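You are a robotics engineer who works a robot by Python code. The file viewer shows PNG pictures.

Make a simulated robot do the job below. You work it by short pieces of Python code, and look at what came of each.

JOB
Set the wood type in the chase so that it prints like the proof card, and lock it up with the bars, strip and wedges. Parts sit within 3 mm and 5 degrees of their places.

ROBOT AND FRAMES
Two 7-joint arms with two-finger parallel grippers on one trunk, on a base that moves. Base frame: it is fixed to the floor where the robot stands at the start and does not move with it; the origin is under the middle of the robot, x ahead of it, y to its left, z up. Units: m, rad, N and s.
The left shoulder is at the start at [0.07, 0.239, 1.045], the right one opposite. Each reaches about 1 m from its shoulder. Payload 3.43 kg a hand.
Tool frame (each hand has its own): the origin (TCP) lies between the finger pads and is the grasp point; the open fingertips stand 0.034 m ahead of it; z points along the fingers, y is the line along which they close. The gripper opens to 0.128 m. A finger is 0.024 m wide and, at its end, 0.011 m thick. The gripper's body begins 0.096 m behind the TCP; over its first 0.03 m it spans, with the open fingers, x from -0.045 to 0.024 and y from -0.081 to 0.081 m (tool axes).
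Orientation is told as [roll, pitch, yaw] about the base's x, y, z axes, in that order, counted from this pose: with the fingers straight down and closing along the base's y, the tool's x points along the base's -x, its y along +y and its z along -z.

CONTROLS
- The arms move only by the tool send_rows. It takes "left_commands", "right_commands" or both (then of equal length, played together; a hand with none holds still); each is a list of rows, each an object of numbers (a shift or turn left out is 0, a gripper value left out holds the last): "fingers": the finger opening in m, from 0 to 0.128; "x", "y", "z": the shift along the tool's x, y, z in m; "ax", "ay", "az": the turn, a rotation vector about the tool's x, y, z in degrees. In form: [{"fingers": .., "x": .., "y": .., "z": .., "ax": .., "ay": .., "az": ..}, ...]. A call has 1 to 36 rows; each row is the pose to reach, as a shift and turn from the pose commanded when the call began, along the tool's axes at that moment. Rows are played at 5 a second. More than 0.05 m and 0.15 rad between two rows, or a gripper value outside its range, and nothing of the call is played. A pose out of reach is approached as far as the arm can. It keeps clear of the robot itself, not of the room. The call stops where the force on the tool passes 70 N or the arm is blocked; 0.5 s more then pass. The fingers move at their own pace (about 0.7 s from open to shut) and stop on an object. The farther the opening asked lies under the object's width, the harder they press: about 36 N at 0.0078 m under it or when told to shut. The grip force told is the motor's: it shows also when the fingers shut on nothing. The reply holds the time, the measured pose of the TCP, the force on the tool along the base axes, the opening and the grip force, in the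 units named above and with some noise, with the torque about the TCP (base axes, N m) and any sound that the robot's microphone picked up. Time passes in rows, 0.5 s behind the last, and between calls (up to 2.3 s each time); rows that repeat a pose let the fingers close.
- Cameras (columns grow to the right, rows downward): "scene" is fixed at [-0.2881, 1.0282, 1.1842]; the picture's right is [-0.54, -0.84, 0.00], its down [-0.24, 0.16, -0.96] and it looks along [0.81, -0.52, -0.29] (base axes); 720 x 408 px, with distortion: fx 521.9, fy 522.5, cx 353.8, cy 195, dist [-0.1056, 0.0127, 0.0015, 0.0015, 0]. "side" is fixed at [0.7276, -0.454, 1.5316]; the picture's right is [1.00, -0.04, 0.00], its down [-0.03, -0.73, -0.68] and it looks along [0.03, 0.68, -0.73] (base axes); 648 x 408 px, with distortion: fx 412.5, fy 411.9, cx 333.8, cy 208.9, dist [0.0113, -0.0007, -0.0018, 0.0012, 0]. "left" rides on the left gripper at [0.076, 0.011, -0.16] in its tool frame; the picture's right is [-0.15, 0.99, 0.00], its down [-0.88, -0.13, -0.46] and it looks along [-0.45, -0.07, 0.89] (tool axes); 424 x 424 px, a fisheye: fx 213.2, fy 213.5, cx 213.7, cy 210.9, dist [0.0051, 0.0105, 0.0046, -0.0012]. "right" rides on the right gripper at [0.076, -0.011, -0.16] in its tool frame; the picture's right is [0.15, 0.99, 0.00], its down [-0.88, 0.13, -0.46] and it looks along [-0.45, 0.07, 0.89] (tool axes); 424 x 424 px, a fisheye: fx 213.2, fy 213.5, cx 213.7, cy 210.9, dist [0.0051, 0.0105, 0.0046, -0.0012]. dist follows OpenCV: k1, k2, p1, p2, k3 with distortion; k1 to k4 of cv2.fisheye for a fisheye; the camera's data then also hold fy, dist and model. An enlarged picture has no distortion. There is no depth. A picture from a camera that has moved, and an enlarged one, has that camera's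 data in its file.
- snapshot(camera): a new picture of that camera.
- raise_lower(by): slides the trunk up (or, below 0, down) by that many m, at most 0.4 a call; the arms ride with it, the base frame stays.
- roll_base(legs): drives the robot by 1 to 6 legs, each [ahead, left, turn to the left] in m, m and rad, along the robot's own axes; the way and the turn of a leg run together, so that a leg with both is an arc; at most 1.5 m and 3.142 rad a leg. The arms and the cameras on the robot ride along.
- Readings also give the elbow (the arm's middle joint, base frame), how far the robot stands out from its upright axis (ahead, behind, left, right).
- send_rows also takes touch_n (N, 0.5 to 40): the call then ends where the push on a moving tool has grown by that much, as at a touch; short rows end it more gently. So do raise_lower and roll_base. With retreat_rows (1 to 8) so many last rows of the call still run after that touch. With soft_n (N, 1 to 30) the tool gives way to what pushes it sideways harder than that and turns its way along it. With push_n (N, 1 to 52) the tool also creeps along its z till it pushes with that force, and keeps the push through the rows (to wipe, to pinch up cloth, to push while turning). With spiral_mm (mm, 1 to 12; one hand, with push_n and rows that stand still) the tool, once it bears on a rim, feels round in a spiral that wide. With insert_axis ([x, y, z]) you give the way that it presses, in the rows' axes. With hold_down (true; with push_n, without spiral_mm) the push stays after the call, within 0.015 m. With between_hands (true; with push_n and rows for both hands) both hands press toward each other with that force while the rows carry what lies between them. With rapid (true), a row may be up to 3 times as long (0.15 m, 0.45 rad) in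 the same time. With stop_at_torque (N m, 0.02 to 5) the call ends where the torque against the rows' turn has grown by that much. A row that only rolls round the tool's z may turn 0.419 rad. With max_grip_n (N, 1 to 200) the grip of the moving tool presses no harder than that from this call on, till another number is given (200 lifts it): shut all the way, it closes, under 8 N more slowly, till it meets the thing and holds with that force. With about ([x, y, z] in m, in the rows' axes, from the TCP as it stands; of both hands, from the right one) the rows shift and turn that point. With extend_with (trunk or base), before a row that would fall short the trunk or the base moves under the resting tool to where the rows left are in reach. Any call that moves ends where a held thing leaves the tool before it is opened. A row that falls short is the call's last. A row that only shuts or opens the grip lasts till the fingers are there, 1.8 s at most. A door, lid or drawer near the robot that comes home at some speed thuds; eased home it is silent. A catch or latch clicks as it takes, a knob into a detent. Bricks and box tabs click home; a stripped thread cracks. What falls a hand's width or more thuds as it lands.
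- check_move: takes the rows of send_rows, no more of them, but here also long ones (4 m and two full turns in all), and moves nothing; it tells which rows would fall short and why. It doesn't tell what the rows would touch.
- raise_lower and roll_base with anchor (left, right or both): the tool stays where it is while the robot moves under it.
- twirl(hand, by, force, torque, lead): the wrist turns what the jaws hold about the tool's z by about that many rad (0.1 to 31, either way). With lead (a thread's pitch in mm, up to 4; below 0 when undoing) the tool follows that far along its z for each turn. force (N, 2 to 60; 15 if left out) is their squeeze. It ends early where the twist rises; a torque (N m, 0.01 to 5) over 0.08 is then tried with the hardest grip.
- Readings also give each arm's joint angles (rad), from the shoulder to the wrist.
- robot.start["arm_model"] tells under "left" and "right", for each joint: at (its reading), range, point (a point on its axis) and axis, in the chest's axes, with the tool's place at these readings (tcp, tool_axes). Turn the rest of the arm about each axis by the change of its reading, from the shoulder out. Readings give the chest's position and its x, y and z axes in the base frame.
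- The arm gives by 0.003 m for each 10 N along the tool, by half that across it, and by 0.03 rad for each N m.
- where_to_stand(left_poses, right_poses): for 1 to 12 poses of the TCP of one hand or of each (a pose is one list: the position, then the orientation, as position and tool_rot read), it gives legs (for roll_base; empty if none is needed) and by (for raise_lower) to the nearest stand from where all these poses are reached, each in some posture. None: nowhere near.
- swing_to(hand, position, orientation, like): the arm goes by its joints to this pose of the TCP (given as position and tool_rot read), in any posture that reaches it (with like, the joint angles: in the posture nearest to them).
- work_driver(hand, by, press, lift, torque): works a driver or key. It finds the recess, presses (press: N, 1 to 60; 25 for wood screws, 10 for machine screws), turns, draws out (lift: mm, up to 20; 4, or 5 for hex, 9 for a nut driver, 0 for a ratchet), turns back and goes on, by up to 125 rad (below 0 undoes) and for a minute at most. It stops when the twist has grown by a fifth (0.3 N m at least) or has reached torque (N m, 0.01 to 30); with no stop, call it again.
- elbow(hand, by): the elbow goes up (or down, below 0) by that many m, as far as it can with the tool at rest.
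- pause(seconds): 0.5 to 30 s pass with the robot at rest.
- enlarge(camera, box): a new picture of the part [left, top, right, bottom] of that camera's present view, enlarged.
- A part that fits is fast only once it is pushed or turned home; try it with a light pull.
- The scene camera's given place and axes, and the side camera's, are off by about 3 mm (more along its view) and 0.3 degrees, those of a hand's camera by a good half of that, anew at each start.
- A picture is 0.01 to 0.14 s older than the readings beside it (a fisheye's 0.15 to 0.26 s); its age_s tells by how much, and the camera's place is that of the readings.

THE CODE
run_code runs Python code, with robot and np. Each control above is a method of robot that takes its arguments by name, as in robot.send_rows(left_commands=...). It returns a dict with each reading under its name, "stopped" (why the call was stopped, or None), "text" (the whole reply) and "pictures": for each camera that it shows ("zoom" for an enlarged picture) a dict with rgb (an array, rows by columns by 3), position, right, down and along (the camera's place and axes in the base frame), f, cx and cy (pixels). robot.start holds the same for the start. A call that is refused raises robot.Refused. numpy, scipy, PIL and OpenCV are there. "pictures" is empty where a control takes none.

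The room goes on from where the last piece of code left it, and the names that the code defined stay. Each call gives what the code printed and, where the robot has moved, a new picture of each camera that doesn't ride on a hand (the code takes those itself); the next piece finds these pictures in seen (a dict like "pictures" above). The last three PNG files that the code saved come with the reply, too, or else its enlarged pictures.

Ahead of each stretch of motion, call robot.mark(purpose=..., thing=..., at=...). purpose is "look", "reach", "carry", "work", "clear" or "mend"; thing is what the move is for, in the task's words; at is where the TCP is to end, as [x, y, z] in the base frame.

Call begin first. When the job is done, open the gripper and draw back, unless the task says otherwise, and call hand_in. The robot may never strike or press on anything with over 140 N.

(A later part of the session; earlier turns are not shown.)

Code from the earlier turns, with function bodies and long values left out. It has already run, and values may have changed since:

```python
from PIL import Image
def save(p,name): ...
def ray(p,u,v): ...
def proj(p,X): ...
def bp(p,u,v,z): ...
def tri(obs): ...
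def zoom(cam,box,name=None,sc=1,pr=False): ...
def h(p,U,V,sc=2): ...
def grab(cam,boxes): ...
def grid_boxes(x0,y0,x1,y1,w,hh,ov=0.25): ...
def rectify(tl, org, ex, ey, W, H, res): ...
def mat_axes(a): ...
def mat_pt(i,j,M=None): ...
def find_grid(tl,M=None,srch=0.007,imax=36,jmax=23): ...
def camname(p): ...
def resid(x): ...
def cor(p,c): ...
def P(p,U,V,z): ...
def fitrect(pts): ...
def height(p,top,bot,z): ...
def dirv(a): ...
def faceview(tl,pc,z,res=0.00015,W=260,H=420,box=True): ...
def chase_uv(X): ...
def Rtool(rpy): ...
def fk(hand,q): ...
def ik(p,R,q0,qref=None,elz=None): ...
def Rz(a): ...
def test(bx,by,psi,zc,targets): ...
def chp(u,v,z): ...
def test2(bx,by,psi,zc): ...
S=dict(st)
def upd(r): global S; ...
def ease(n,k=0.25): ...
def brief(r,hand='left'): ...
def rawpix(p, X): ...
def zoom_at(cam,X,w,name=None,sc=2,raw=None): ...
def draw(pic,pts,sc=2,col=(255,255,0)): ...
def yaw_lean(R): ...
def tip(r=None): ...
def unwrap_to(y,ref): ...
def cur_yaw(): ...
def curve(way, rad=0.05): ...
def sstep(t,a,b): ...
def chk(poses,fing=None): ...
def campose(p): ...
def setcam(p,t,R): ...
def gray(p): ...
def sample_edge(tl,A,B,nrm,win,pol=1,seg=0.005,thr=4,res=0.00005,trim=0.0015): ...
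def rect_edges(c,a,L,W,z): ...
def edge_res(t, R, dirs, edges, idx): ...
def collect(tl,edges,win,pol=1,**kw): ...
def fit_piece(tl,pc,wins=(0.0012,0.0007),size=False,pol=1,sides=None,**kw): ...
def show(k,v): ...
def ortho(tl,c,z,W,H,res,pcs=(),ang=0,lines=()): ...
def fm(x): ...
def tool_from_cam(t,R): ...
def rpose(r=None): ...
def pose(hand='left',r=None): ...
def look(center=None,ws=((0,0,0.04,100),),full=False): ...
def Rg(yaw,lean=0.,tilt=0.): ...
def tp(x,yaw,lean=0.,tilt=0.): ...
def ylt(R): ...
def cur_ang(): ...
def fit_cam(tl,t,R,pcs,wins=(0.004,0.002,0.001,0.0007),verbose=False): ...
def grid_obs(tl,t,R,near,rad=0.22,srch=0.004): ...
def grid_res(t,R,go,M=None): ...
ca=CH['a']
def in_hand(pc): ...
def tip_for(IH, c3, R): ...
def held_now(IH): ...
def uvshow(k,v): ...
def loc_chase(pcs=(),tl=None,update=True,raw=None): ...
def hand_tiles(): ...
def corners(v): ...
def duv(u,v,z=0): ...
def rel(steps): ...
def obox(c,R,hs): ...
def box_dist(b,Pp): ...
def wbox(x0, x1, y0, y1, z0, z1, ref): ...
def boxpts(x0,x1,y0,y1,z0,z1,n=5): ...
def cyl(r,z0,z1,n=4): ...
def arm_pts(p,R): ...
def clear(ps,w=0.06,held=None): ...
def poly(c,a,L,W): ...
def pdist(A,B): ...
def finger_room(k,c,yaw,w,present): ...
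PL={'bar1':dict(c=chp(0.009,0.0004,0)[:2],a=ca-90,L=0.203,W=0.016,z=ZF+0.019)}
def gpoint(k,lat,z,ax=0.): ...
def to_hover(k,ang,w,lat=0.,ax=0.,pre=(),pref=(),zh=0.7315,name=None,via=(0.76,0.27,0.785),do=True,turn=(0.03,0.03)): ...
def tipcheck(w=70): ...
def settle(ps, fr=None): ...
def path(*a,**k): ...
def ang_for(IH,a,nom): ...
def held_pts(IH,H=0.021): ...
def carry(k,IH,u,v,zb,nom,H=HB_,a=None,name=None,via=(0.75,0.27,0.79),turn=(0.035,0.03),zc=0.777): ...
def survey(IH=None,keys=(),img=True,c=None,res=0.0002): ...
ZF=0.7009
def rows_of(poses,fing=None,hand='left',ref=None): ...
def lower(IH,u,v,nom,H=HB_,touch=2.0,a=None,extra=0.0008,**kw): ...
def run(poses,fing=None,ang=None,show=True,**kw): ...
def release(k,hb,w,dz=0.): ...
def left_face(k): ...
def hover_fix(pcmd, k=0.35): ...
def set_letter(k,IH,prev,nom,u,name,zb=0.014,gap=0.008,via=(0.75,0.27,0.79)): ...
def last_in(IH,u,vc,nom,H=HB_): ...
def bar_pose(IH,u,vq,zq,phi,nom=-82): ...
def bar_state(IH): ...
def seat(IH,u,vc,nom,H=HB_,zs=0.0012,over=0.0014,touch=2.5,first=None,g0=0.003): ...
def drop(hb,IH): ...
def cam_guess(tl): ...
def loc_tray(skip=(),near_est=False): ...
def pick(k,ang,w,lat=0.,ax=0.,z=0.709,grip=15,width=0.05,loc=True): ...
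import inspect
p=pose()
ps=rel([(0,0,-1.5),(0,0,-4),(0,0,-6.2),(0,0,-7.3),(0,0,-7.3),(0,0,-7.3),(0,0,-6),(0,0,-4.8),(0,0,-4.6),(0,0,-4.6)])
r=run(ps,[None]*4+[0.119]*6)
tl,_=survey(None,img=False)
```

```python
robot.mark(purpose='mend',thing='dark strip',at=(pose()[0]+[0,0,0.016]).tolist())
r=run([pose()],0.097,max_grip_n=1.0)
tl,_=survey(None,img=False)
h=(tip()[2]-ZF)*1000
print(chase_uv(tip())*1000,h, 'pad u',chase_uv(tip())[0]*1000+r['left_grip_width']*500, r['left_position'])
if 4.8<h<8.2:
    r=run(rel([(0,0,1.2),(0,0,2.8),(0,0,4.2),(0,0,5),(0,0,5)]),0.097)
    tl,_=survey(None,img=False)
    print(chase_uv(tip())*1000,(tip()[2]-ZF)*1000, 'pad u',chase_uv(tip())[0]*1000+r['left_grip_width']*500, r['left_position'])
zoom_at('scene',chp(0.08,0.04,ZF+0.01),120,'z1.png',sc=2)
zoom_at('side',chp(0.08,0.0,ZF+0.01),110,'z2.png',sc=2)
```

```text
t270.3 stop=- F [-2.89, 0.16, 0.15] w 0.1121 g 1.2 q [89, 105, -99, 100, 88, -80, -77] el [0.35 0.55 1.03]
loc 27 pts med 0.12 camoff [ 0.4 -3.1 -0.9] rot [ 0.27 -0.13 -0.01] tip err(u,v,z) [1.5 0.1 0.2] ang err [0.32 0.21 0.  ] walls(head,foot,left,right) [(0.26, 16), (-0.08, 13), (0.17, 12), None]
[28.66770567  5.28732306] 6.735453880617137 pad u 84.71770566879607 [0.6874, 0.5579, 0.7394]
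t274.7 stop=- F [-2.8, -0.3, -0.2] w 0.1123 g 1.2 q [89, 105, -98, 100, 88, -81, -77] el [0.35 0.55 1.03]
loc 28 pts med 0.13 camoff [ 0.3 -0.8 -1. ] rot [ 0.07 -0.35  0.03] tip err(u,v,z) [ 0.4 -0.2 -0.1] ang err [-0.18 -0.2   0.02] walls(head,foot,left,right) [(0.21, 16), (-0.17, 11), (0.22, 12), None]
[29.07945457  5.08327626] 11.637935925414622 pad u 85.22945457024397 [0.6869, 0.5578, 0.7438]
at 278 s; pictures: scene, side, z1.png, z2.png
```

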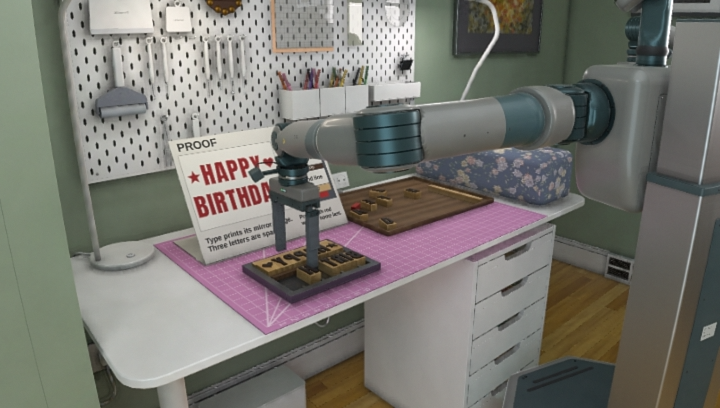

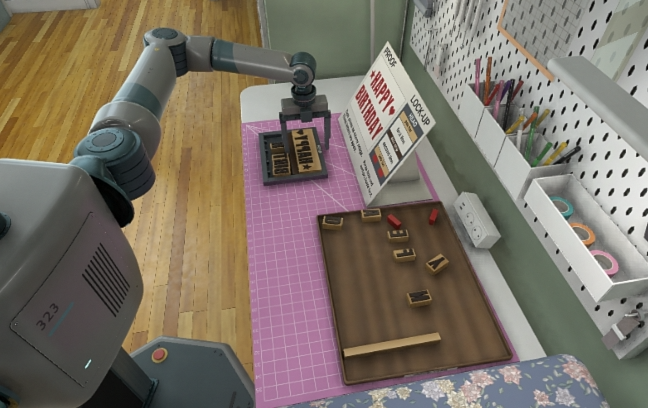

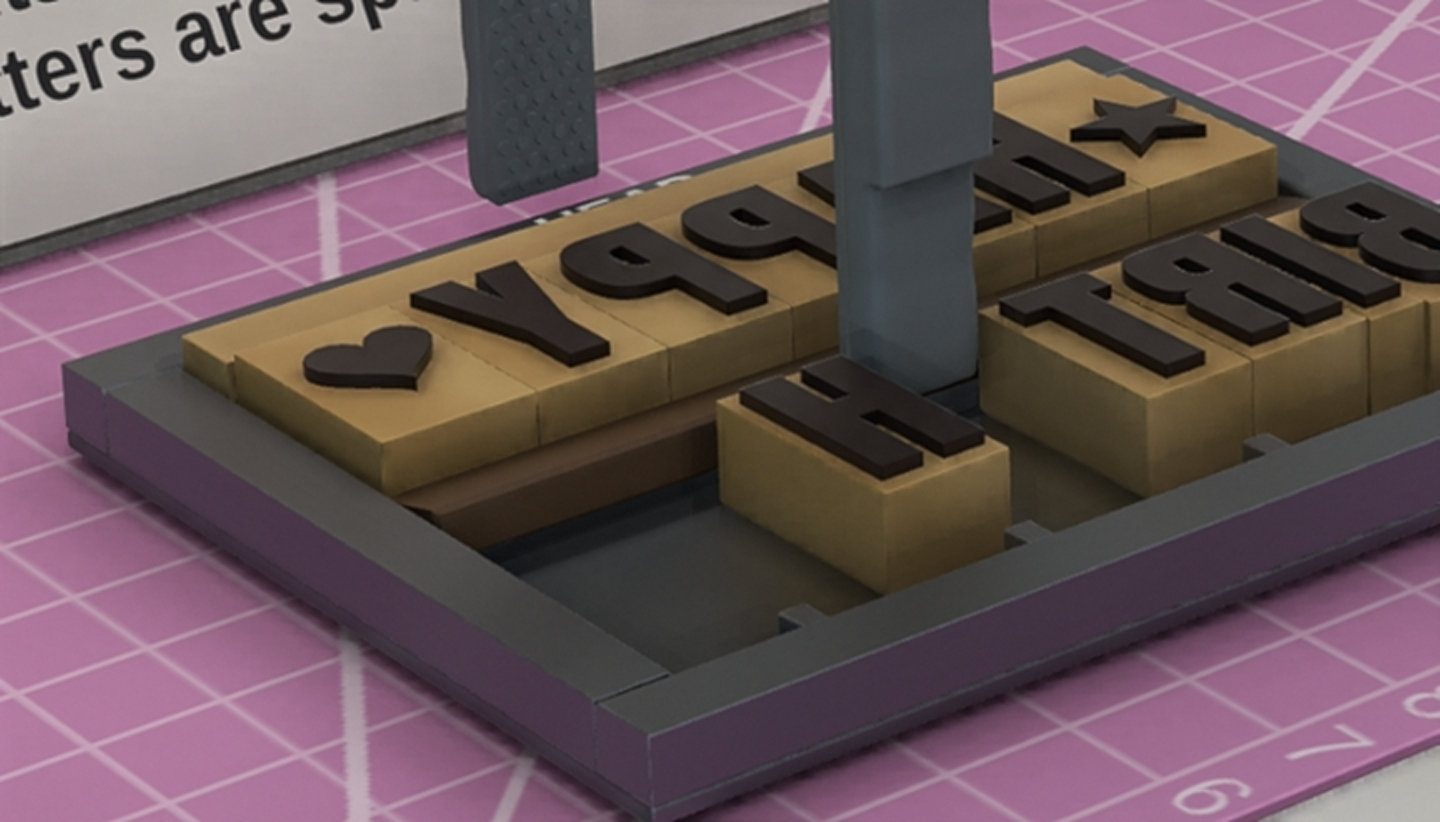

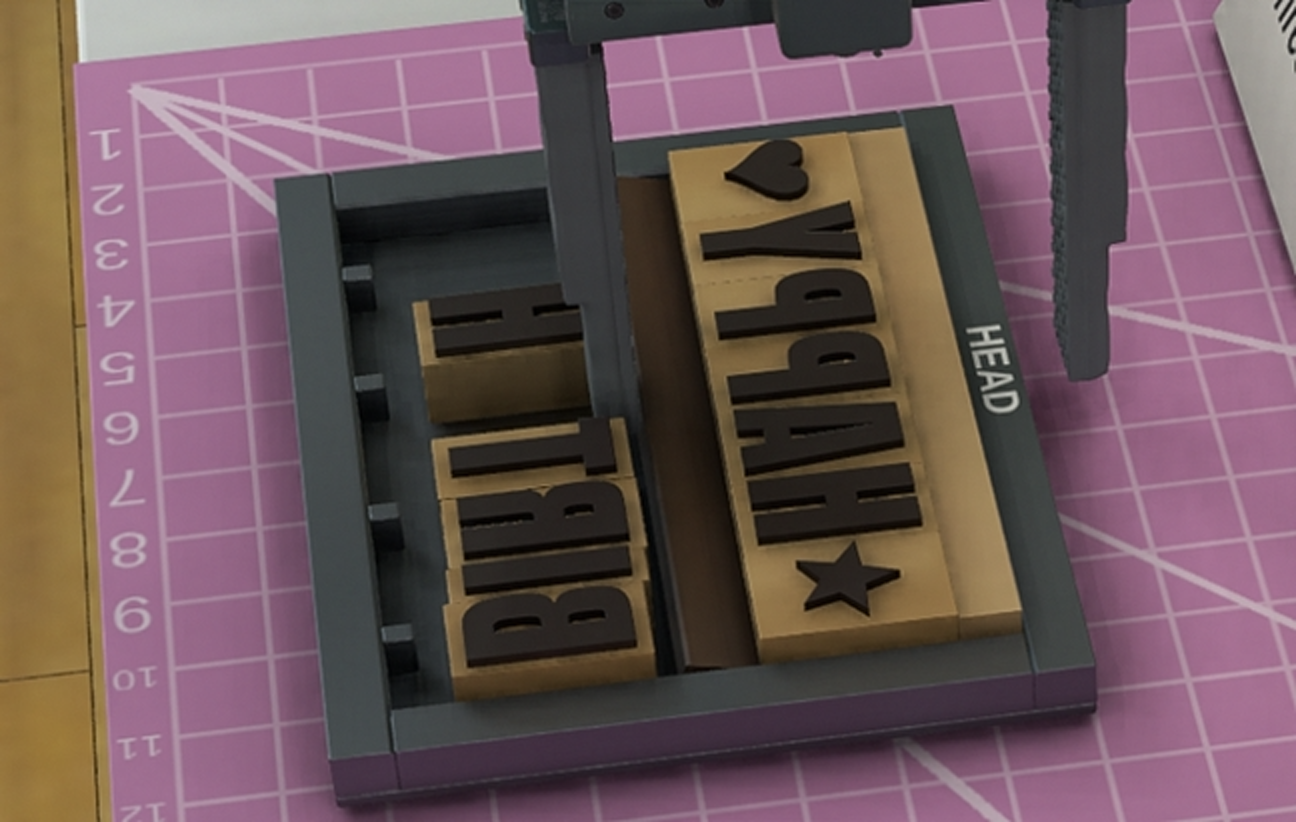

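```python
r=run(rel([(0,0,1.0),(0,0,2.3),(-0.2,0,3.6),(-0.4,0,4.9),(-0.7,0,6.1),(-1.0,0,7.2),(-1.2,0,8.0),(-1.2,0,8.0)]),0.098)
tl,_=survey(None,img=False)
print(chase_uv(tip())*1000,(tip()[2]-ZF)*1000, 'pad u',chase_uv(tip())[0]*1000+r['left_grip_width']*500, r['left_position'])
zoom_at('scene',chp(0.08,0.04,ZF+0.01),120,'z1.png',sc=2)
zoom_at('side',chp(0.08,0.0,ZF+0.01),110,'z2.png',sc=2)
```

```text
t287.6 stop=- F [0.0, 0.3, 0.3] w 0.096 g 0.0 q [89, 105, -97, 100, 89, -82, -77] el [0.35 0.55 1.03]
loc 30 pts med 0.13 camoff [-0.2 -2.3  0.4] rot [ 0.25 -0.13  0.03] tip err(u,v,z) [-1.   0.1  0.6] ang err [0.02 0.18 0.01] walls(head,foot,left,right) [(0.24, 17), (-0.1, 12), (0.2, 12), None]
[26.83400619  5.20125764] 20.28015882330836 pad u 74.83400618906232 [0.6891, 0.5571, 0.7515]
at 288 s; pictures: scene, side, z1.png, z2.png
```

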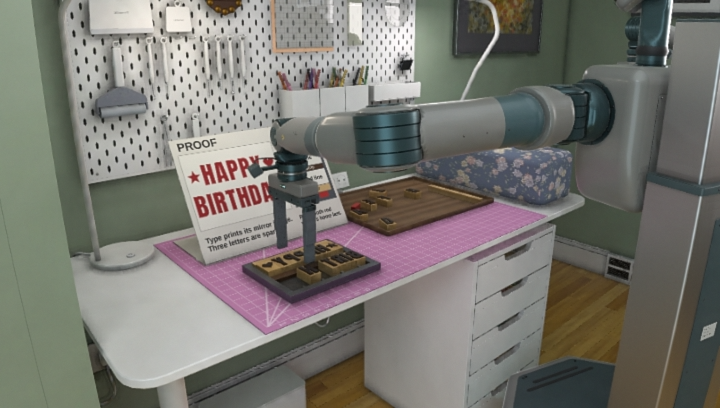

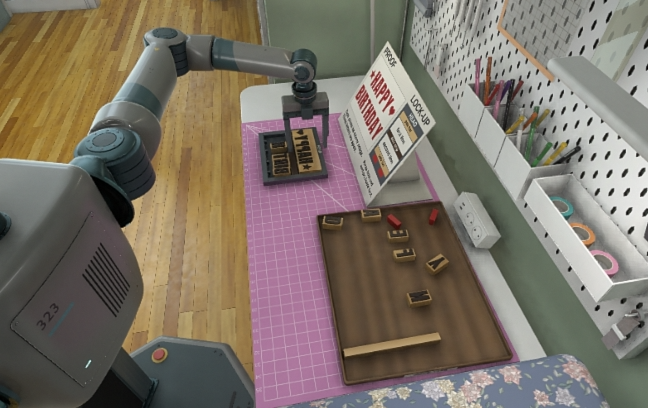

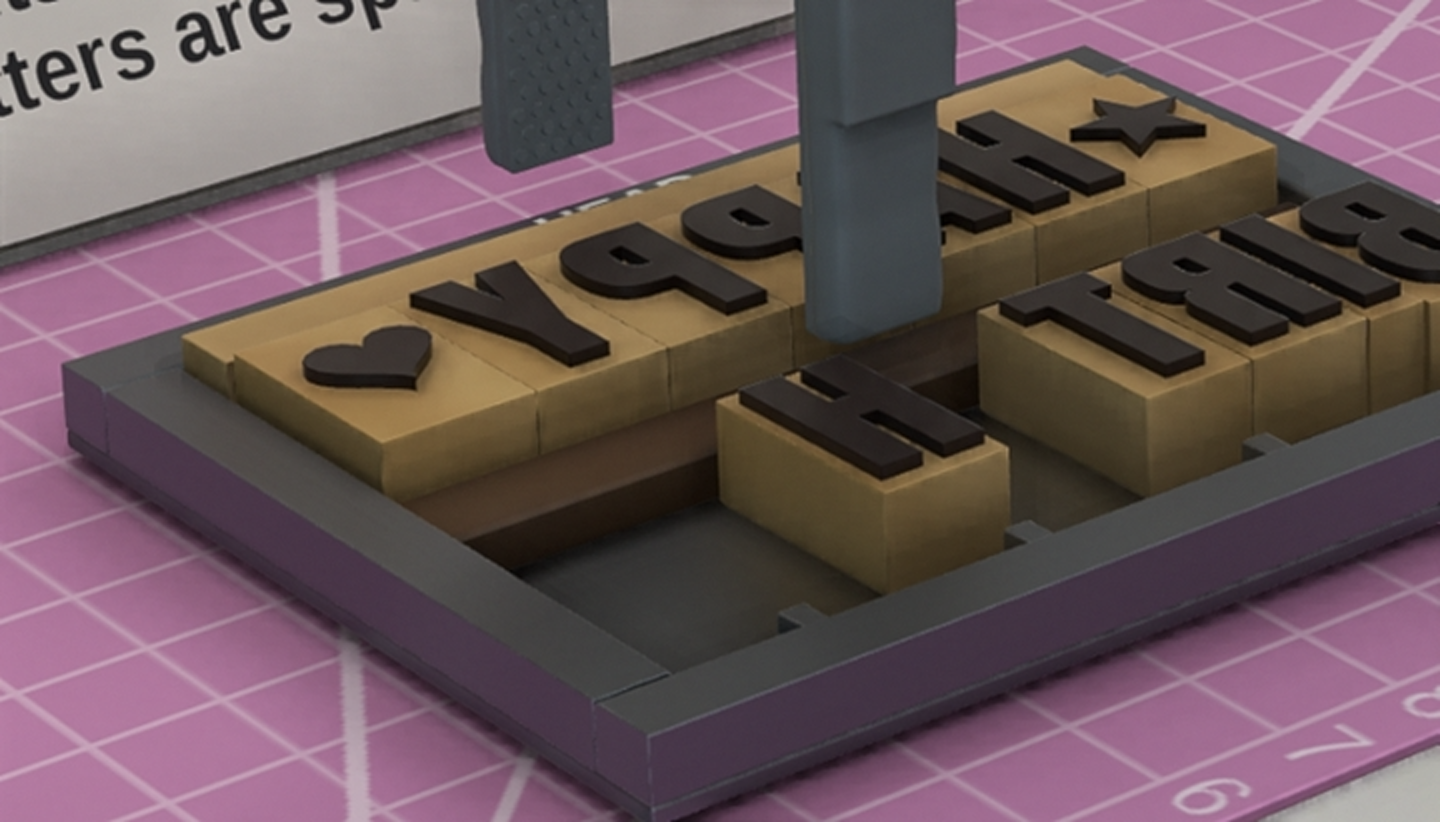

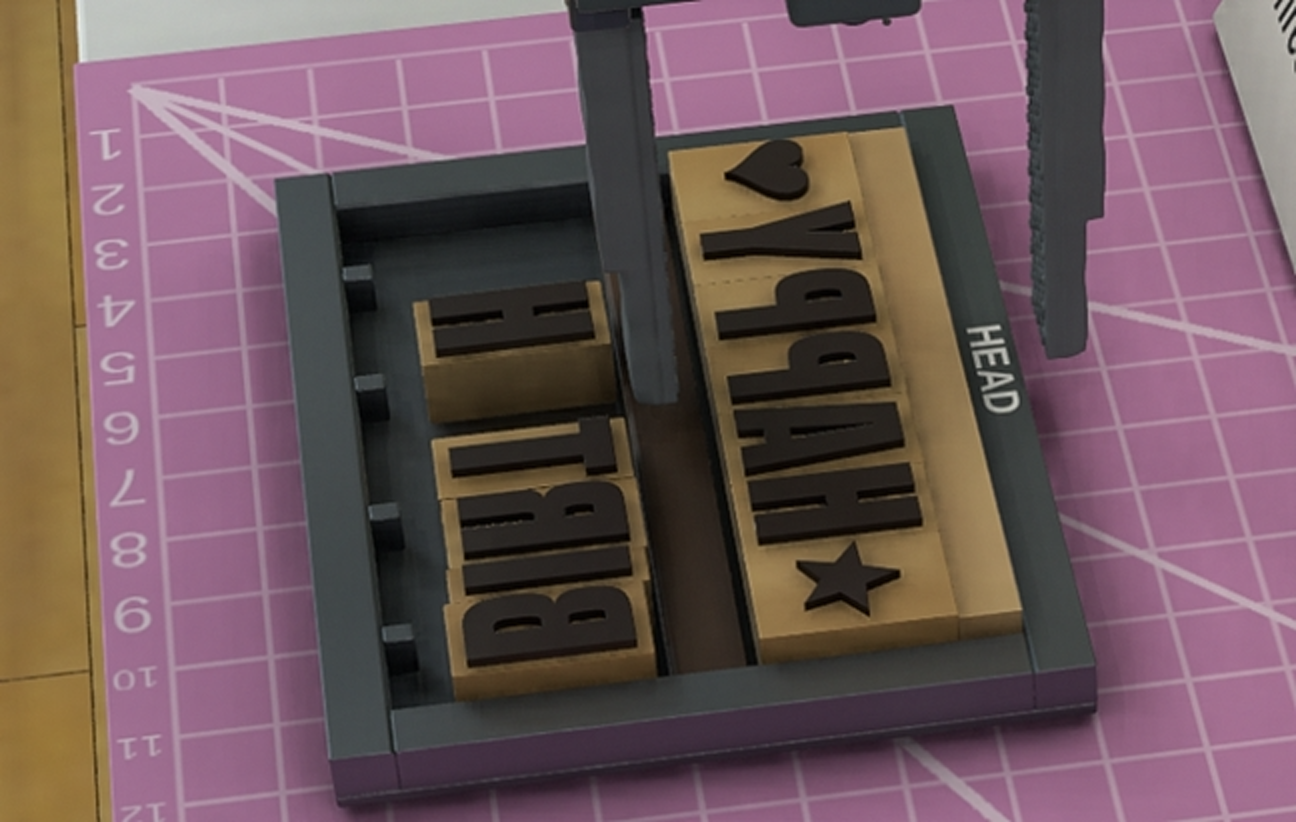

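```python
robot.mark(purpose='mend',thing='dark strip',at=tp(chp(0.027,0.005,ZF+0.018),ca-90)[0].tolist())
z0=(tip()[2]-ZF)*1000; dz=6.4-z0
ps=rel([(0.2,0,0),(0.4,0,0),(0.4,0,dz*0.12),(0.4,0,dz*0.45),(0.4,0,dz*0.8),(0.4,0,dz*0.97),(0.4,0,dz),(0.4,0,dz)])
r=run(ps[:2],0.125,max_grip_n=10)
assert r['left_grip_width']>0.123
r=run(ps[2:],touch_n=3)
def st():
    tl,_=survey(None,img=False); h=(tip()[2]-ZF)*1000
    print('  tip',(chase_uv(tip())*1000).round(1),round(h,2),'pad u',round(chase_uv(tip())[0]*1000+S['left_grip_width']*500,1),S['left_position']); return h
h=st()
r=run([pose()],0.094,max_grip_n=1.4)
h=st()
```

```text
t288.4 stop=- F [0.0, 0.0, -0.7] w 0.1251 g 0.1 q [89, 105, -97, 101, 88, -82, -77] el [0.35 0.55 1.04]
t290.0 stop=- F [-0.3, -0.2, 1.1] w 0.1251 g 0.1 q [88, 105, -98, 100, 88, -80, -77] el [0.35 0.55 1.03]
loc 28 pts med 0.15 camoff [ 0.6 -2.3 -0.6] rot [ 0.1  -0.21 -0.07] tip err(u,v,z) [ 0.6 -0.  -0.4] ang err [ 0.25 -0.16 -0.  ] walls(head,foot,left,right) [(0.26, 16), (-0.04, 12), (0.22, 13), None]
  tip [27.8  5.2] 6.04 pad u 90.4 [0.6893, 0.5565, 0.7375]
t295.1 stop=- F [-2.84, -0.02, 0.14] w 0.1126 g 1.5 q [88, 105, -98, 100, 89, -80, -77] el [0.36 0.55 1.04]
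loc 25 pts med 0.12 camoff [-0.4 -1.9 -1.2] rot [ 0.31 -0.16 -0.01] tip err(u,v,z) [ 0.7 -0.3 -0.7] ang err [-0.22  0.21  0.02] walls(head,foot,left,right) [(0.24, 16), (-0.12, 15), (0.15, 12), None]
  tip [28.5  4.9] 5.39 pad u 84.8 [0.6874, 0.556, 0.7383]
at 297 s; pictures: scene, side, 1291_zoom.png, 1292_zoom.png, 1293_zoom.png
```

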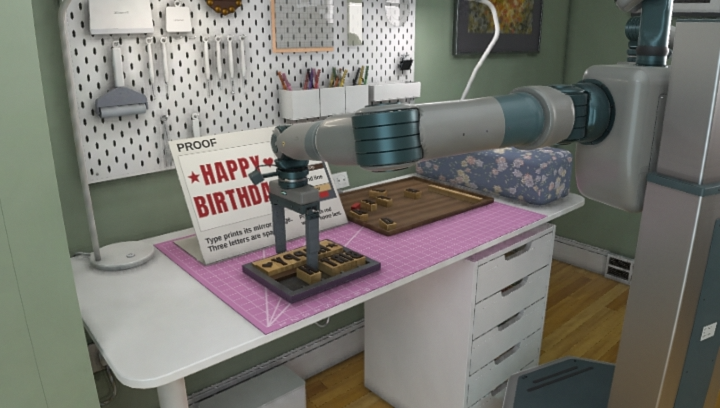

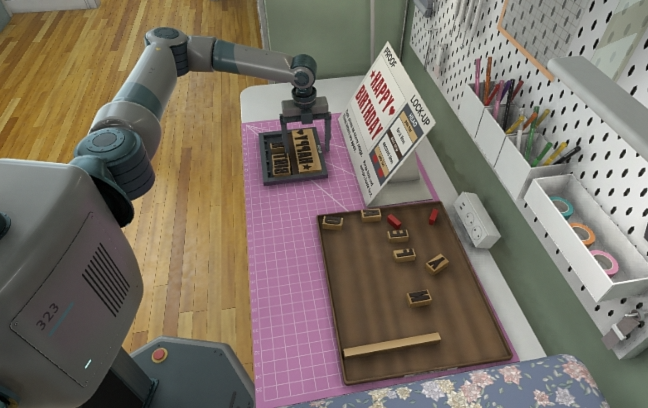

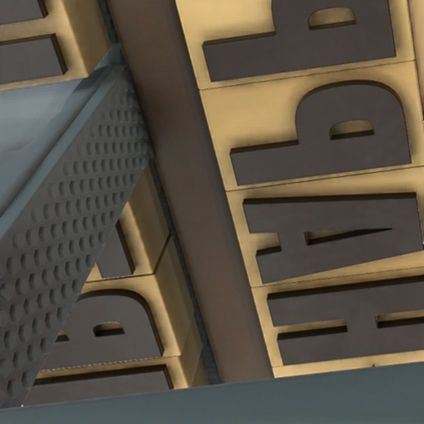

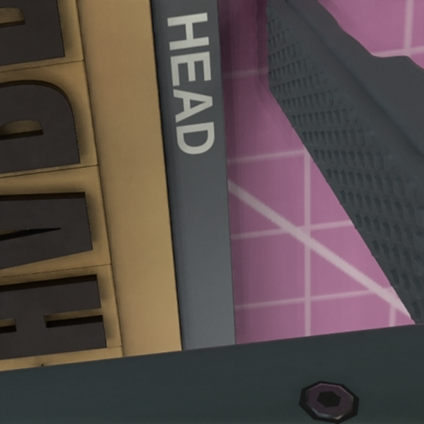

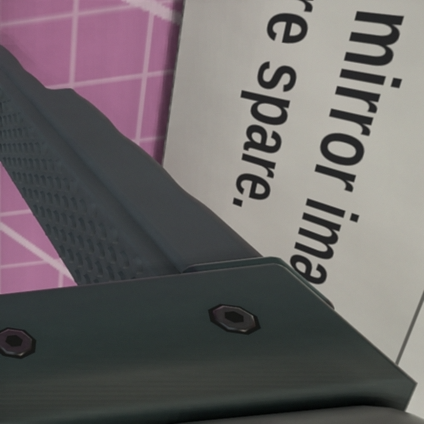

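```python
r=run(rel([(0,0,1.2),(0,0,3),(0,0,4.8),(-0.1,0,6.5),(-0.4,0,8),(-0.8,0,9.2),(-1.1,0,10),(-1.2,0,10.2),(-1.2,0,10.2)]))
h=st()
zoom_at('scene',chp(0.08,0.06,ZF+0.01),120,'z1.png',sc=2)
zoom_at('side',chp(0.08,0.0,ZF+0.01),110,'z2.png',sc=2)
```

```text
t300.5 stop=- F [-3.4, -1.0, 0.7] w 0.1127 g 1.6 q [88, 105, -97, 100, 89, -82, -77] el [0.35 0.55 1.04]
loc 29 pts med 0.11 camoff [ 0.6 -0.7 -0.5] rot [-0.1  -0.07  0.12] tip err(u,v,z) [0.  0.3 1.4] ang err [-0.34  0.17  0.19] walls(head,foot,left,right) [(0.05, 17), (-0.21, 13), (0.08, 13), None]
  tip [27.3  5.2] 16.99 pad u 83.7 [0.688, 0.5571, 0.7487]
at 305 s; pictures: scene, side, z1.png, z2.png
```

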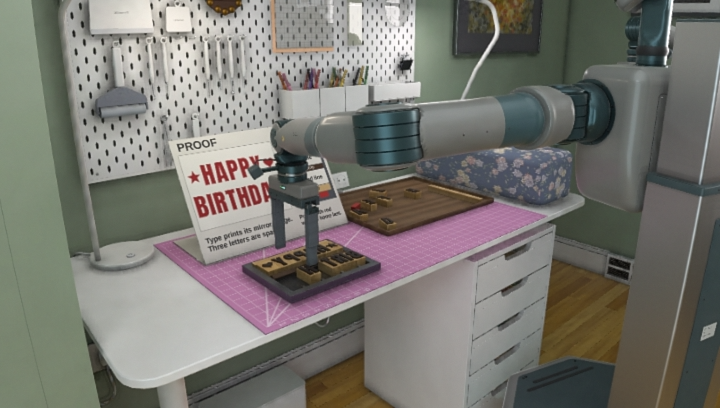

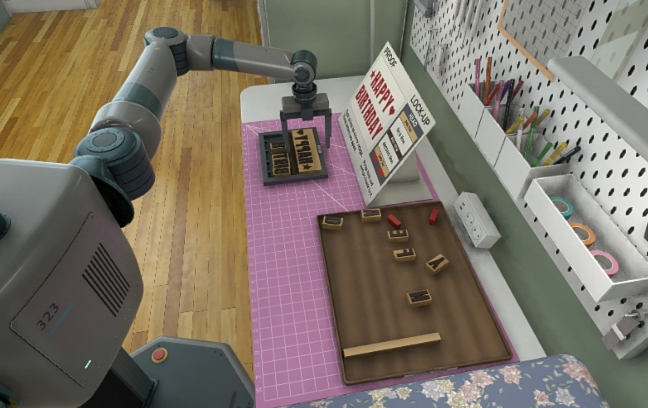

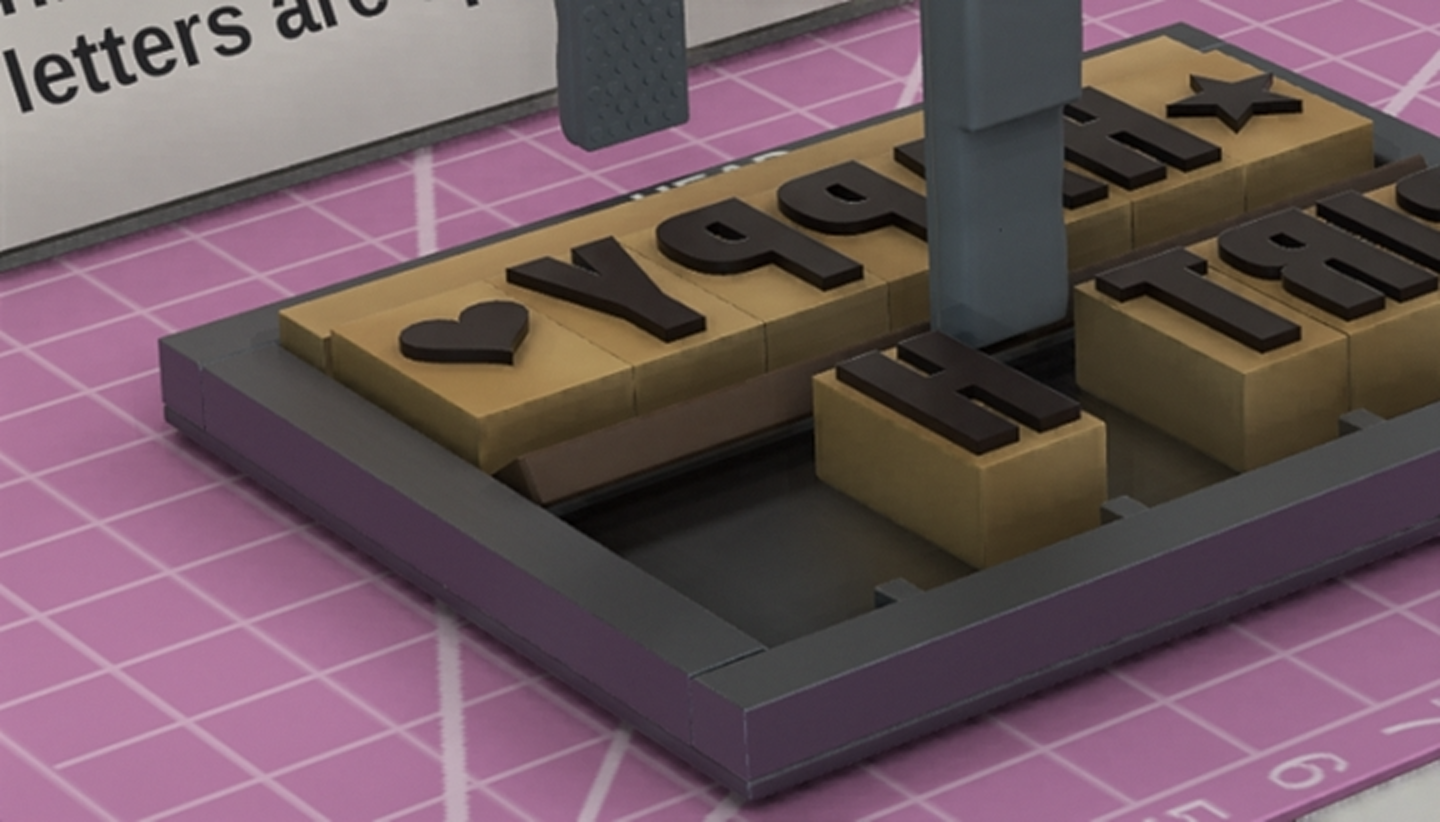

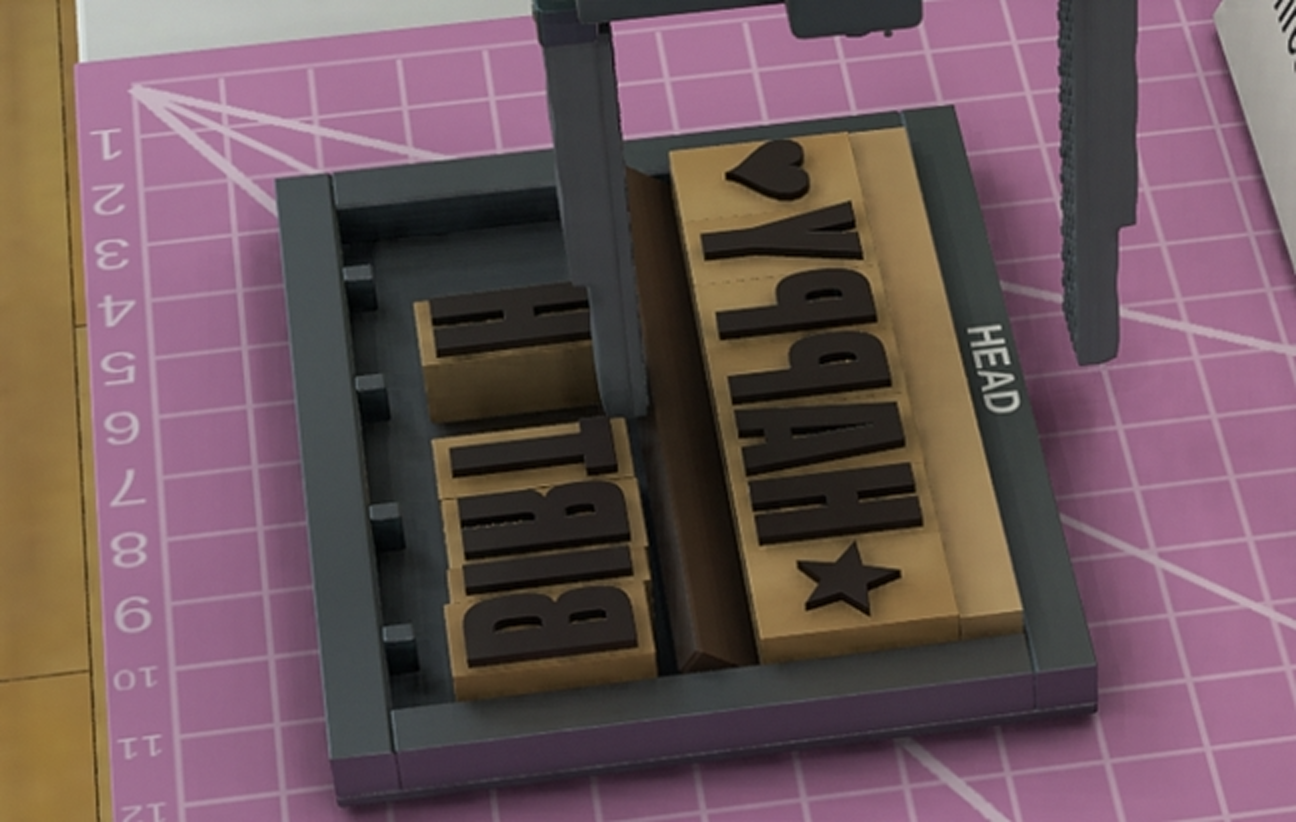

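```python
r=run(rel([(-0.4,0,0.6),(-1.0,0,1.2),(-1.8,0,1.7),(-2.7,0,2.1),(-3.7,0,2.4),(-4.6,0,2.5),(-5.3,0,2.5),(-5.5,0,2.5)]),touch_n=3)
h=st()
zoom_at('scene',chp(0.08,0.06,ZF+0.01),120,'z1.png',sc=2)
zoom_at('side',chp(0.08,0.0,ZF+0.01),110,'z2.png',sc=2)
```

```text
t309.5 stop=- F [-0.5, 0.1, 0.2] w 0.0973 g 0.1 q [88, 104, -96, 99, 89, -82, -77] el [0.36 0.55 1.04]
loc 28 pts med 0.13 camoff [-1.5 -1.8 -2.3] rot [ 0.22 -0.22  0.15] tip err(u,v,z) [-0.5 -0.1 -1.5] ang err [ 0.32 -0.52 -0.16] walls(head,foot,left,right) [(0.21, 17), (-0.16, 13), (0.18, 12), None]
  tip [21.3  5.2] 17.95 pad u 69.9 [0.6956, 0.5581, 0.7502]
at 310 s; pictures: scene, side, z1.png, z2.png
```

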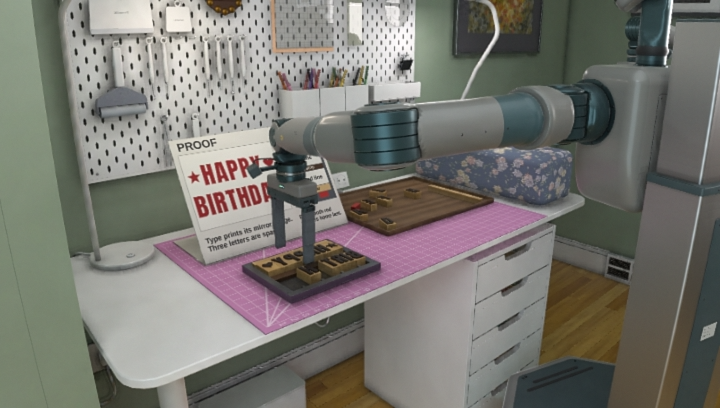

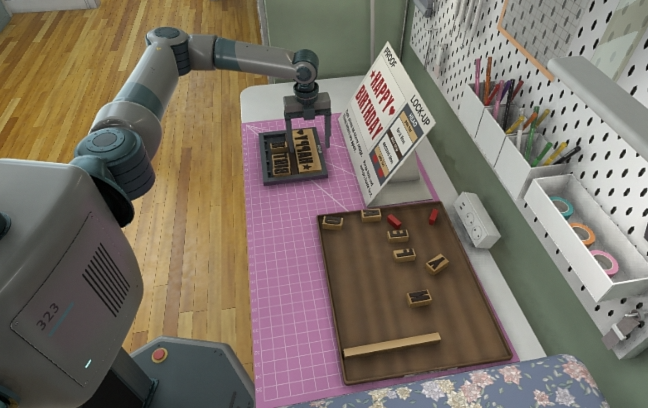

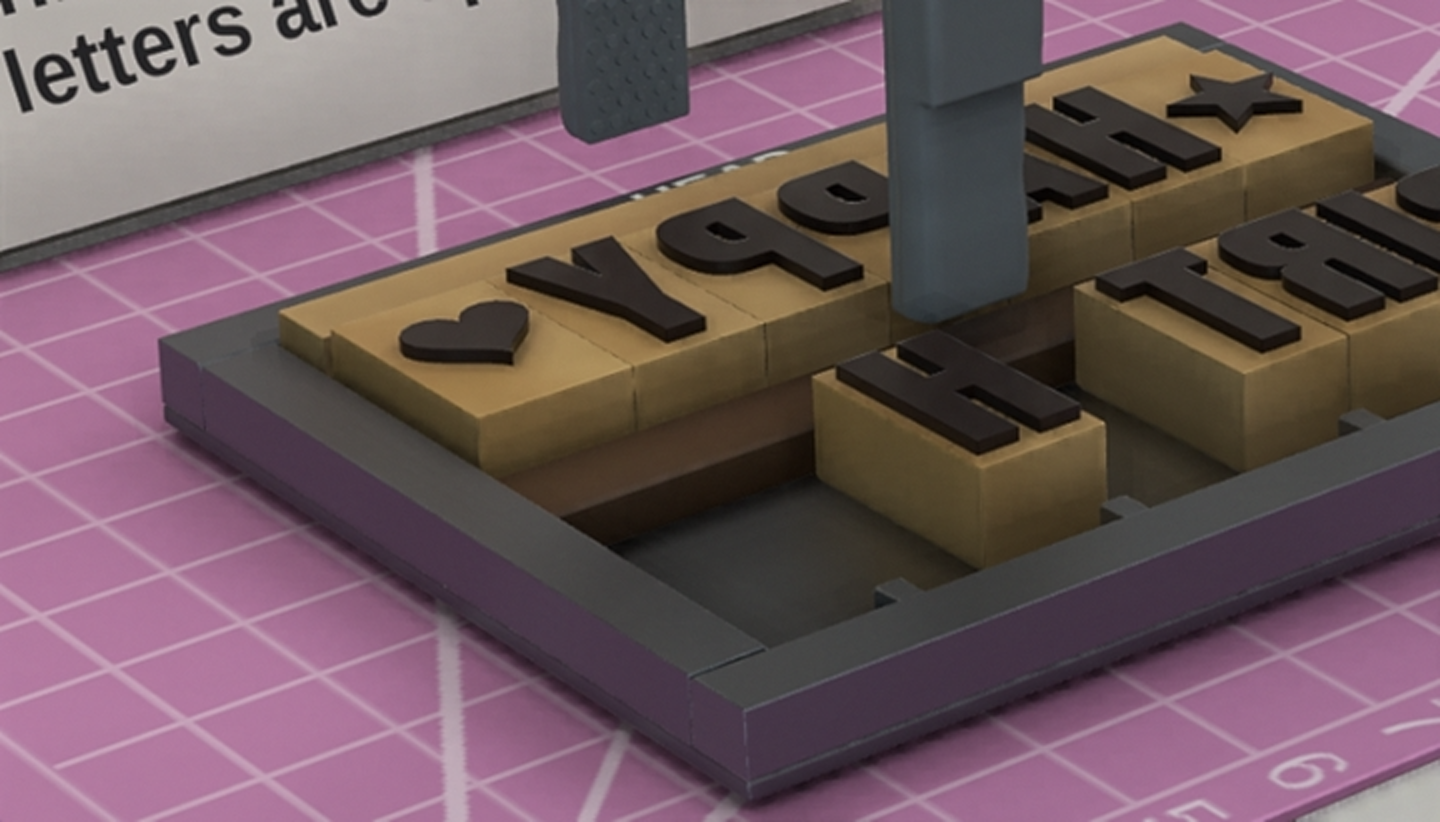

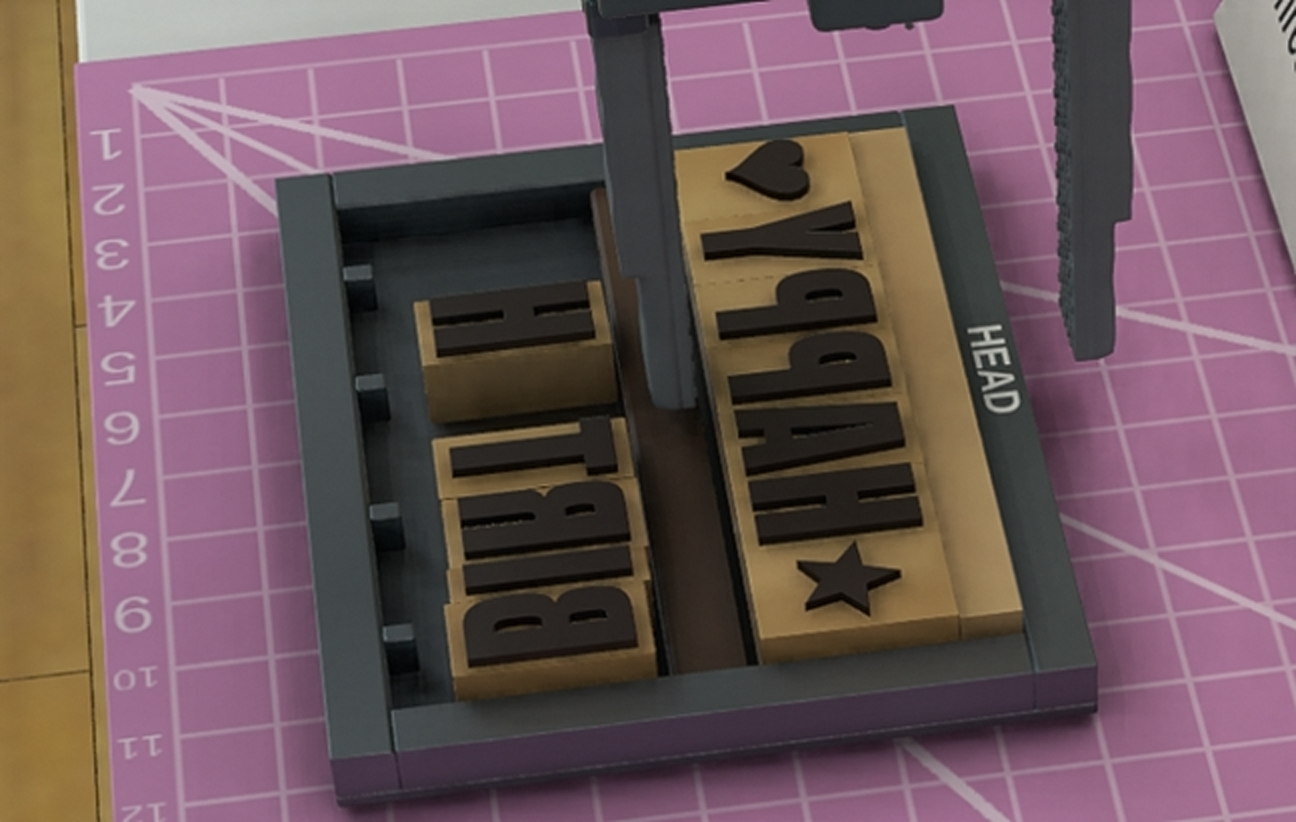

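```python
import time
def simroll(rows,h0,mu,mup,rad,fa,pre,T,kx=1500.,kz=3000.,dt=1e-4,zeta=0.8):
    # rows: (N,n,2) mm shifts (x foot-ward, z up) at 0.2 s; plain 2D rigid-body model of the strip's section
    N=len(h0); m=0.027; I=m*(0.019**2+0.01**2)/12; k=1e4; c=12.
    X=np.full(N,0.0095)-pre/k;Z=np.full(N,0.005);th=np.zeros(N);vx=np.zeros(N);vz=np.zeros(N);w=np.zeros(N)
    fx=0.019-2*pre/k+0*X; fz=h0/1000.; fvx=np.zeros(N);fvz=np.zeros(N); x0=fx-pre/kx; z0=fz.copy()
    Mx=kx/(2*np.pi*fa)**2;Mz=kz/(2*np.pi*fa*1.4)**2; cx=2*zeta*np.sqrt(kx*Mx);cz=2*zeta*np.sqrt(kz*Mz)
    a1=np.zeros((N,2));a2=np.zeros((N,2)); rows=np.concatenate([np.zeros((N,1,2)),rows/1000],1); n=rows.shape[1]-1
    C=np.array([[-.0095,-.005],[.0095,-.005],[.0095,.005],[-.0095,.005]]); Ft=np.zeros((13,N)); r=rad/1000; fmax=np.zeros(N); thmax=np.zeros(N)
    MU=np.vstack([np.tile(mu,(8,1)),np.tile(mup,(5,1))])
    for it in range(int(T/dt)):
        s=min(it*dt/0.2,n-1e-9); i=int(s); aim=rows[:,i]+(rows[:,i+1]-rows[:,i])*(s-i)
        a1+=(aim-a1)*dt/0.08; a2+=(a1-a2)*dt/0.08
        co,si=np.cos(th),np.sin(th); rx=C[:,:1]*co-C[:,1:]*si; rz=C[:,:1]*si+C[:,1:]*co; px=X+rx;pz=Z+rz
        dx=np.minimum(px-(fx+r),0)+np.maximum(px-(fx+0.011-r),0); dz=np.minimum(pz-(fz+r),0); dd=np.hypot(dx,dz)+1e-9
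        qx=(fx+r-X)*co+(fz+r-Z)*si; qz=-(fx+r-X)*si+(fz+r-Z)*co; ex=np.clip(qx,-.0095,.0095);ez=np.clip(qz,-.005,.005); de=np.hypot(qx-ex,qz-ez)+1e-9
        face=(abs(qx)<.0095)|(abs(qz)<.005); nx=((ex-qx)*co-(ez-qz)*si)/de; nz=((ex-qx)*si+(ez-qz)*co)/de
        pen=np.vstack([-pz,-px,r-dd,np.where(face,r-de,-1)[None]])
        NX=np.vstack([0*px,0*px+1,dx/dd,nx[None]]);NZ=np.vstack([0*px+1,0*px,dz/dd,nz[None]])
        RX=np.vstack([rx,rx,rx,(ex*co-ez*si)[None]]);RZ=np.vstack([rz,rz,rz,(ex*si+ez*co)[None]])
        VX=vx-w*RZ;VZ=vz+w*RX;VX[8:]-=fvx;VZ[8:]-=fvz
        vn=VX*NX+VZ*NZ;vt=-VX*NZ+VZ*NX; Fn=np.where(pen>0,np.maximum(k*pen-c*vn,0),0)
        Ft=np.clip(Ft-k*vt*dt,-MU*Fn,MU*Fn); F2=np.clip(Ft-c*0.5*vt,-MU*Fn,MU*Fn)
        FX=Fn*NX-F2*NZ;FZ=Fn*NZ+F2*NX
        vx+=FX.sum(0)/m*dt;vz+=(FZ.sum(0)/m-9.81)*dt;w+=(RX*FZ-RZ*FX).sum(0)/I*dt
        gx=-FX[8:].sum(0);gz=-FZ[8:].sum(0)
        tv=(a1-a2)/0.08
        fvx+=(gx+kx*(x0+a2[:,0]-fx)+cx*(tv[:,0]-fvx))/Mx*dt;fvz+=(gz+kz*(z0+a2[:,1]-fz)+cz*(tv[:,1]-fvz))/Mz*dt
        X+=vx*dt;Z+=vz*dt;th+=w*dt;fx+=fvx*dt;fz=fz+fvz*dt; fmax=np.maximum(fmax,kx*(fx-x0-a2[:,0])); thmax=np.maximum(thmax,th)
    return np.degrees(th),np.degrees(thmax),fmax
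rng=np.random.default_rng(0)
def pad(rs,n): return np.array(rs+[rs[-1]]*(n-len(rs)),float)
old=[(0,3),(-0.1,6.5),(-0.8,9.2),(-1.2,10.2),(-1.6,10.8),(-2.2,11.4),(-3,11.9),(-3.9,12.3),(-4.9,12.6),(-5.8,12.7),(-6.7,12.7)]
G=[(mu,rad,fa) for mu in(0.3,0.35,0.4,0.5,0.6) for rad in(1.,2.,3.) for fa in(2.,4.,8.)]; G=np.array(G);N=len(G)
t=time.time(); th,tm,fm=simroll(np.tile(pad(old,11),(N,1,1)),np.full(N,5.6),G[:,0],np.full(N,1.0),G[:,1],G[:,2],np.full(N,3.),2.6); print(time.time()-t)
for g,a,b,f in zip(G,th,tm,fm): print(g,round(a),round(b),round(f,1))
```

```text
13.071136236190796
[0.3 1.  2. ] 68 68 3.5
[0.3 1.  4. ] 68 68 3.5
[0.3 1.  8. ] 68 68 3.5
[0.3 2.  2. ] 67 67 3.5
[0.3 2.  4. ] 67 67 3.5
[0.3 2.  8. ] 67 67 3.5
[0.3 3.  2. ] 66 66 3.5
[0.3 3.  4. ] 65 65 3.5
[0.3 3.  8. ] 65 65 3.5
[0.35 1.   2.  ] 67 67 3.5
[0.35 1.   4.  ] 68 68 3.5
[0.35 1.   8.  ] 68 68 3.5
[0.35 2.   2.  ] 66 66 3.5
[0.35 2.   4.  ] 66 66 3.5
[0.35 2.   8.  ] 66 66 3.5
[0.35 3.   2.  ] 65 65 3.5
[0.35 3.   4.  ] 65 65 3.5
[0.35 3.   8.  ] 65 65 3.5
[0.4 1.  2. ] 62 62 3.5
[0.4 1.  4. ] 65 65 3.5
[0.4 1.  8. ] 67 67 3.5
[0.4 2.  2. ] 61 61 3.5
[0.4 2.  4. ] 63 63 3.5
[0.4 2.  8. ] 65 65 3.5
[0.4 3.  2. ] 60 60 3.5
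[0.4 3.  4. ] 62 62 3.5
[0.4 3.  8. ] 64 64 3.5
[0.5 1.  2. ] 61 61 3.7
[0.5 1.  4. ] 63 63 3.7
[0.5 1.  8. ] 65 65 3.7
[0.5 2.  2. ] 59 59 3.5
[0.5 2.  4. ] 61 61 3.5
[0.5 2.  8. ] 63 63 3.5
[0.5 3.  2. ] 58 58 3.5
[0.5 3.  4. ] 59 59 3.5
[0.5 3.  8. ] 61 61 3.4
[0.6 1.  2. ] 60 60 4.7
[0.6 1.  4. ] 63 63 4.8
[0.6 1.  8. ] 64 64 4.8
[0.6 2.  2. ] 58 58 3.9
[0.6 2.  4. ] 60 60 4.0
[0.6 2.  8. ] 62 62 4.0
[0.6 3.  2. ] 55 55 3.5
[0.6 3.  4. ] 57 57 3.5
[0.6 3.  8. ] 61 61 3.4
at 310 s; pictures: none, as the robot has not moved
```

```python
src=inspect.getsource(simroll).replace("zeta=0.8):","zeta=0.8,eta=1e9):").replace("Ft=np.clip(Ft-k*vt*dt,","Ft=np.clip(Ft*(1-k/eta*dt)-k*vt*dt,")
exec(src)
# 1) does creep reproduce the loss during a wait?
old=[(0,1.2),(0,3),(0,4.8),(-0.1,6.5),(-0.4,8),(-0.8,9.2),(-1.1,10),(-1.2,10.2)]
G=np.array([(mu,eta) for mu in(0.35,0.5) for eta in(150,300,600,1200,3000)]);N=len(G)
for T in (2.3,5.0):
    th,tm,fm=simroll(np.tile(pad(old,30),(N,1,1)),np.full(N,5.8),G[:,0],np.full(N,1.0),np.full(N,1.),np.full(N,4.),np.full(N,3.),T,eta=G[:,1])
    print(T,[(g.tolist(),round(a)) for g,a in zip(G,th)])
```

```text
2.3 [([0.35, 150.0], 29), ([0.35, 300.0], 32), ([0.35, 600.0], 35), ([0.35, 1200.0], 36), ([0.35, 3000.0], 38), ([0.5, 150.0], 29), ([0.5, 300.0], 32), ([0.5, 600.0], 34), ([0.5, 1200.0], 36), ([0.5, 3000.0], 33)]
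5.0 [([0.35, 150.0], 33), ([0.35, 300.0], 34), ([0.35, 600.0], 35), ([0.35, 1200.0], 37), ([0.35, 3000.0], 38), ([0.5, 150.0], 33), ([0.5, 300.0], 33), ([0.5, 600.0], 35), ([0.5, 1200.0], 36), ([0.5, 3000.0], 37)]
at 310 s; pictures: none, as the robot has not moved
```

```python
N=60; rng=np.random.default_rng(1)
mu=rng.uniform(0.3,0.6,N);mup=rng.uniform(0.7,1.2,N);rad=rng.uniform(0.7,2.5,N);fa=rng.uniform(2,7,N);eta=np.exp(rng.uniform(np.log(100),np.log(1000),N))
eh=rng.uniform(-0.8,0.8,N);ez=rng.uniform(-0.9,0.9,N);ex=rng.uniform(-0.7,0.7,N);pre=rng.uniform(2.2,3.8,N)
def trial(cands,T,n):
    RW=[];H=[]
    for h,rs in cands:
        a=pad(rs,n); sc=np.minimum(np.arange(1,n+1)/4,1)[None,:,None]
        RW.append(a[None]+sc*np.stack([ex,ez],1)[:,None,:]); H.append(h+eh)
    K=len(cands); tl_=lambda x:np.tile(x,K)
    th,tm,fm=simroll(np.concatenate(RW),np.concatenate(H),tl_(mu),tl_(mup),tl_(rad),tl_(fa),tl_(pre),T,eta=tl_(eta))
    for i,(h,rs) in enumerate(cands):
        s=slice(i*N,(i+1)*N); print(i,h,'ok',(th[s]>64).mean().round(2),'lost',(th[s]<20).mean().round(2),'median',np.median(th[s]).round(),'fmax',np.percentile(fm[s],[50,95]).round(1))
    return th
a3=old+[old[-1]]*8+[(-1.2+x,10.2+z) for x,z in [(-0.4,0.6),(-1.0,1.2),(-1.8,1.7),(-2.7,2.1),(-3.7,2.4),(-4.6,2.5),(-5.3,2.5),(-5.5,2.5)]]
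th=trial([(5.8,a3)],5.2,26)
```

```text
0 5.8 ok 0.5 lost 0.0 median 64.0 fmax [3.5 4.2]
at 310 s; pictures: none, as the robot has not moved
```

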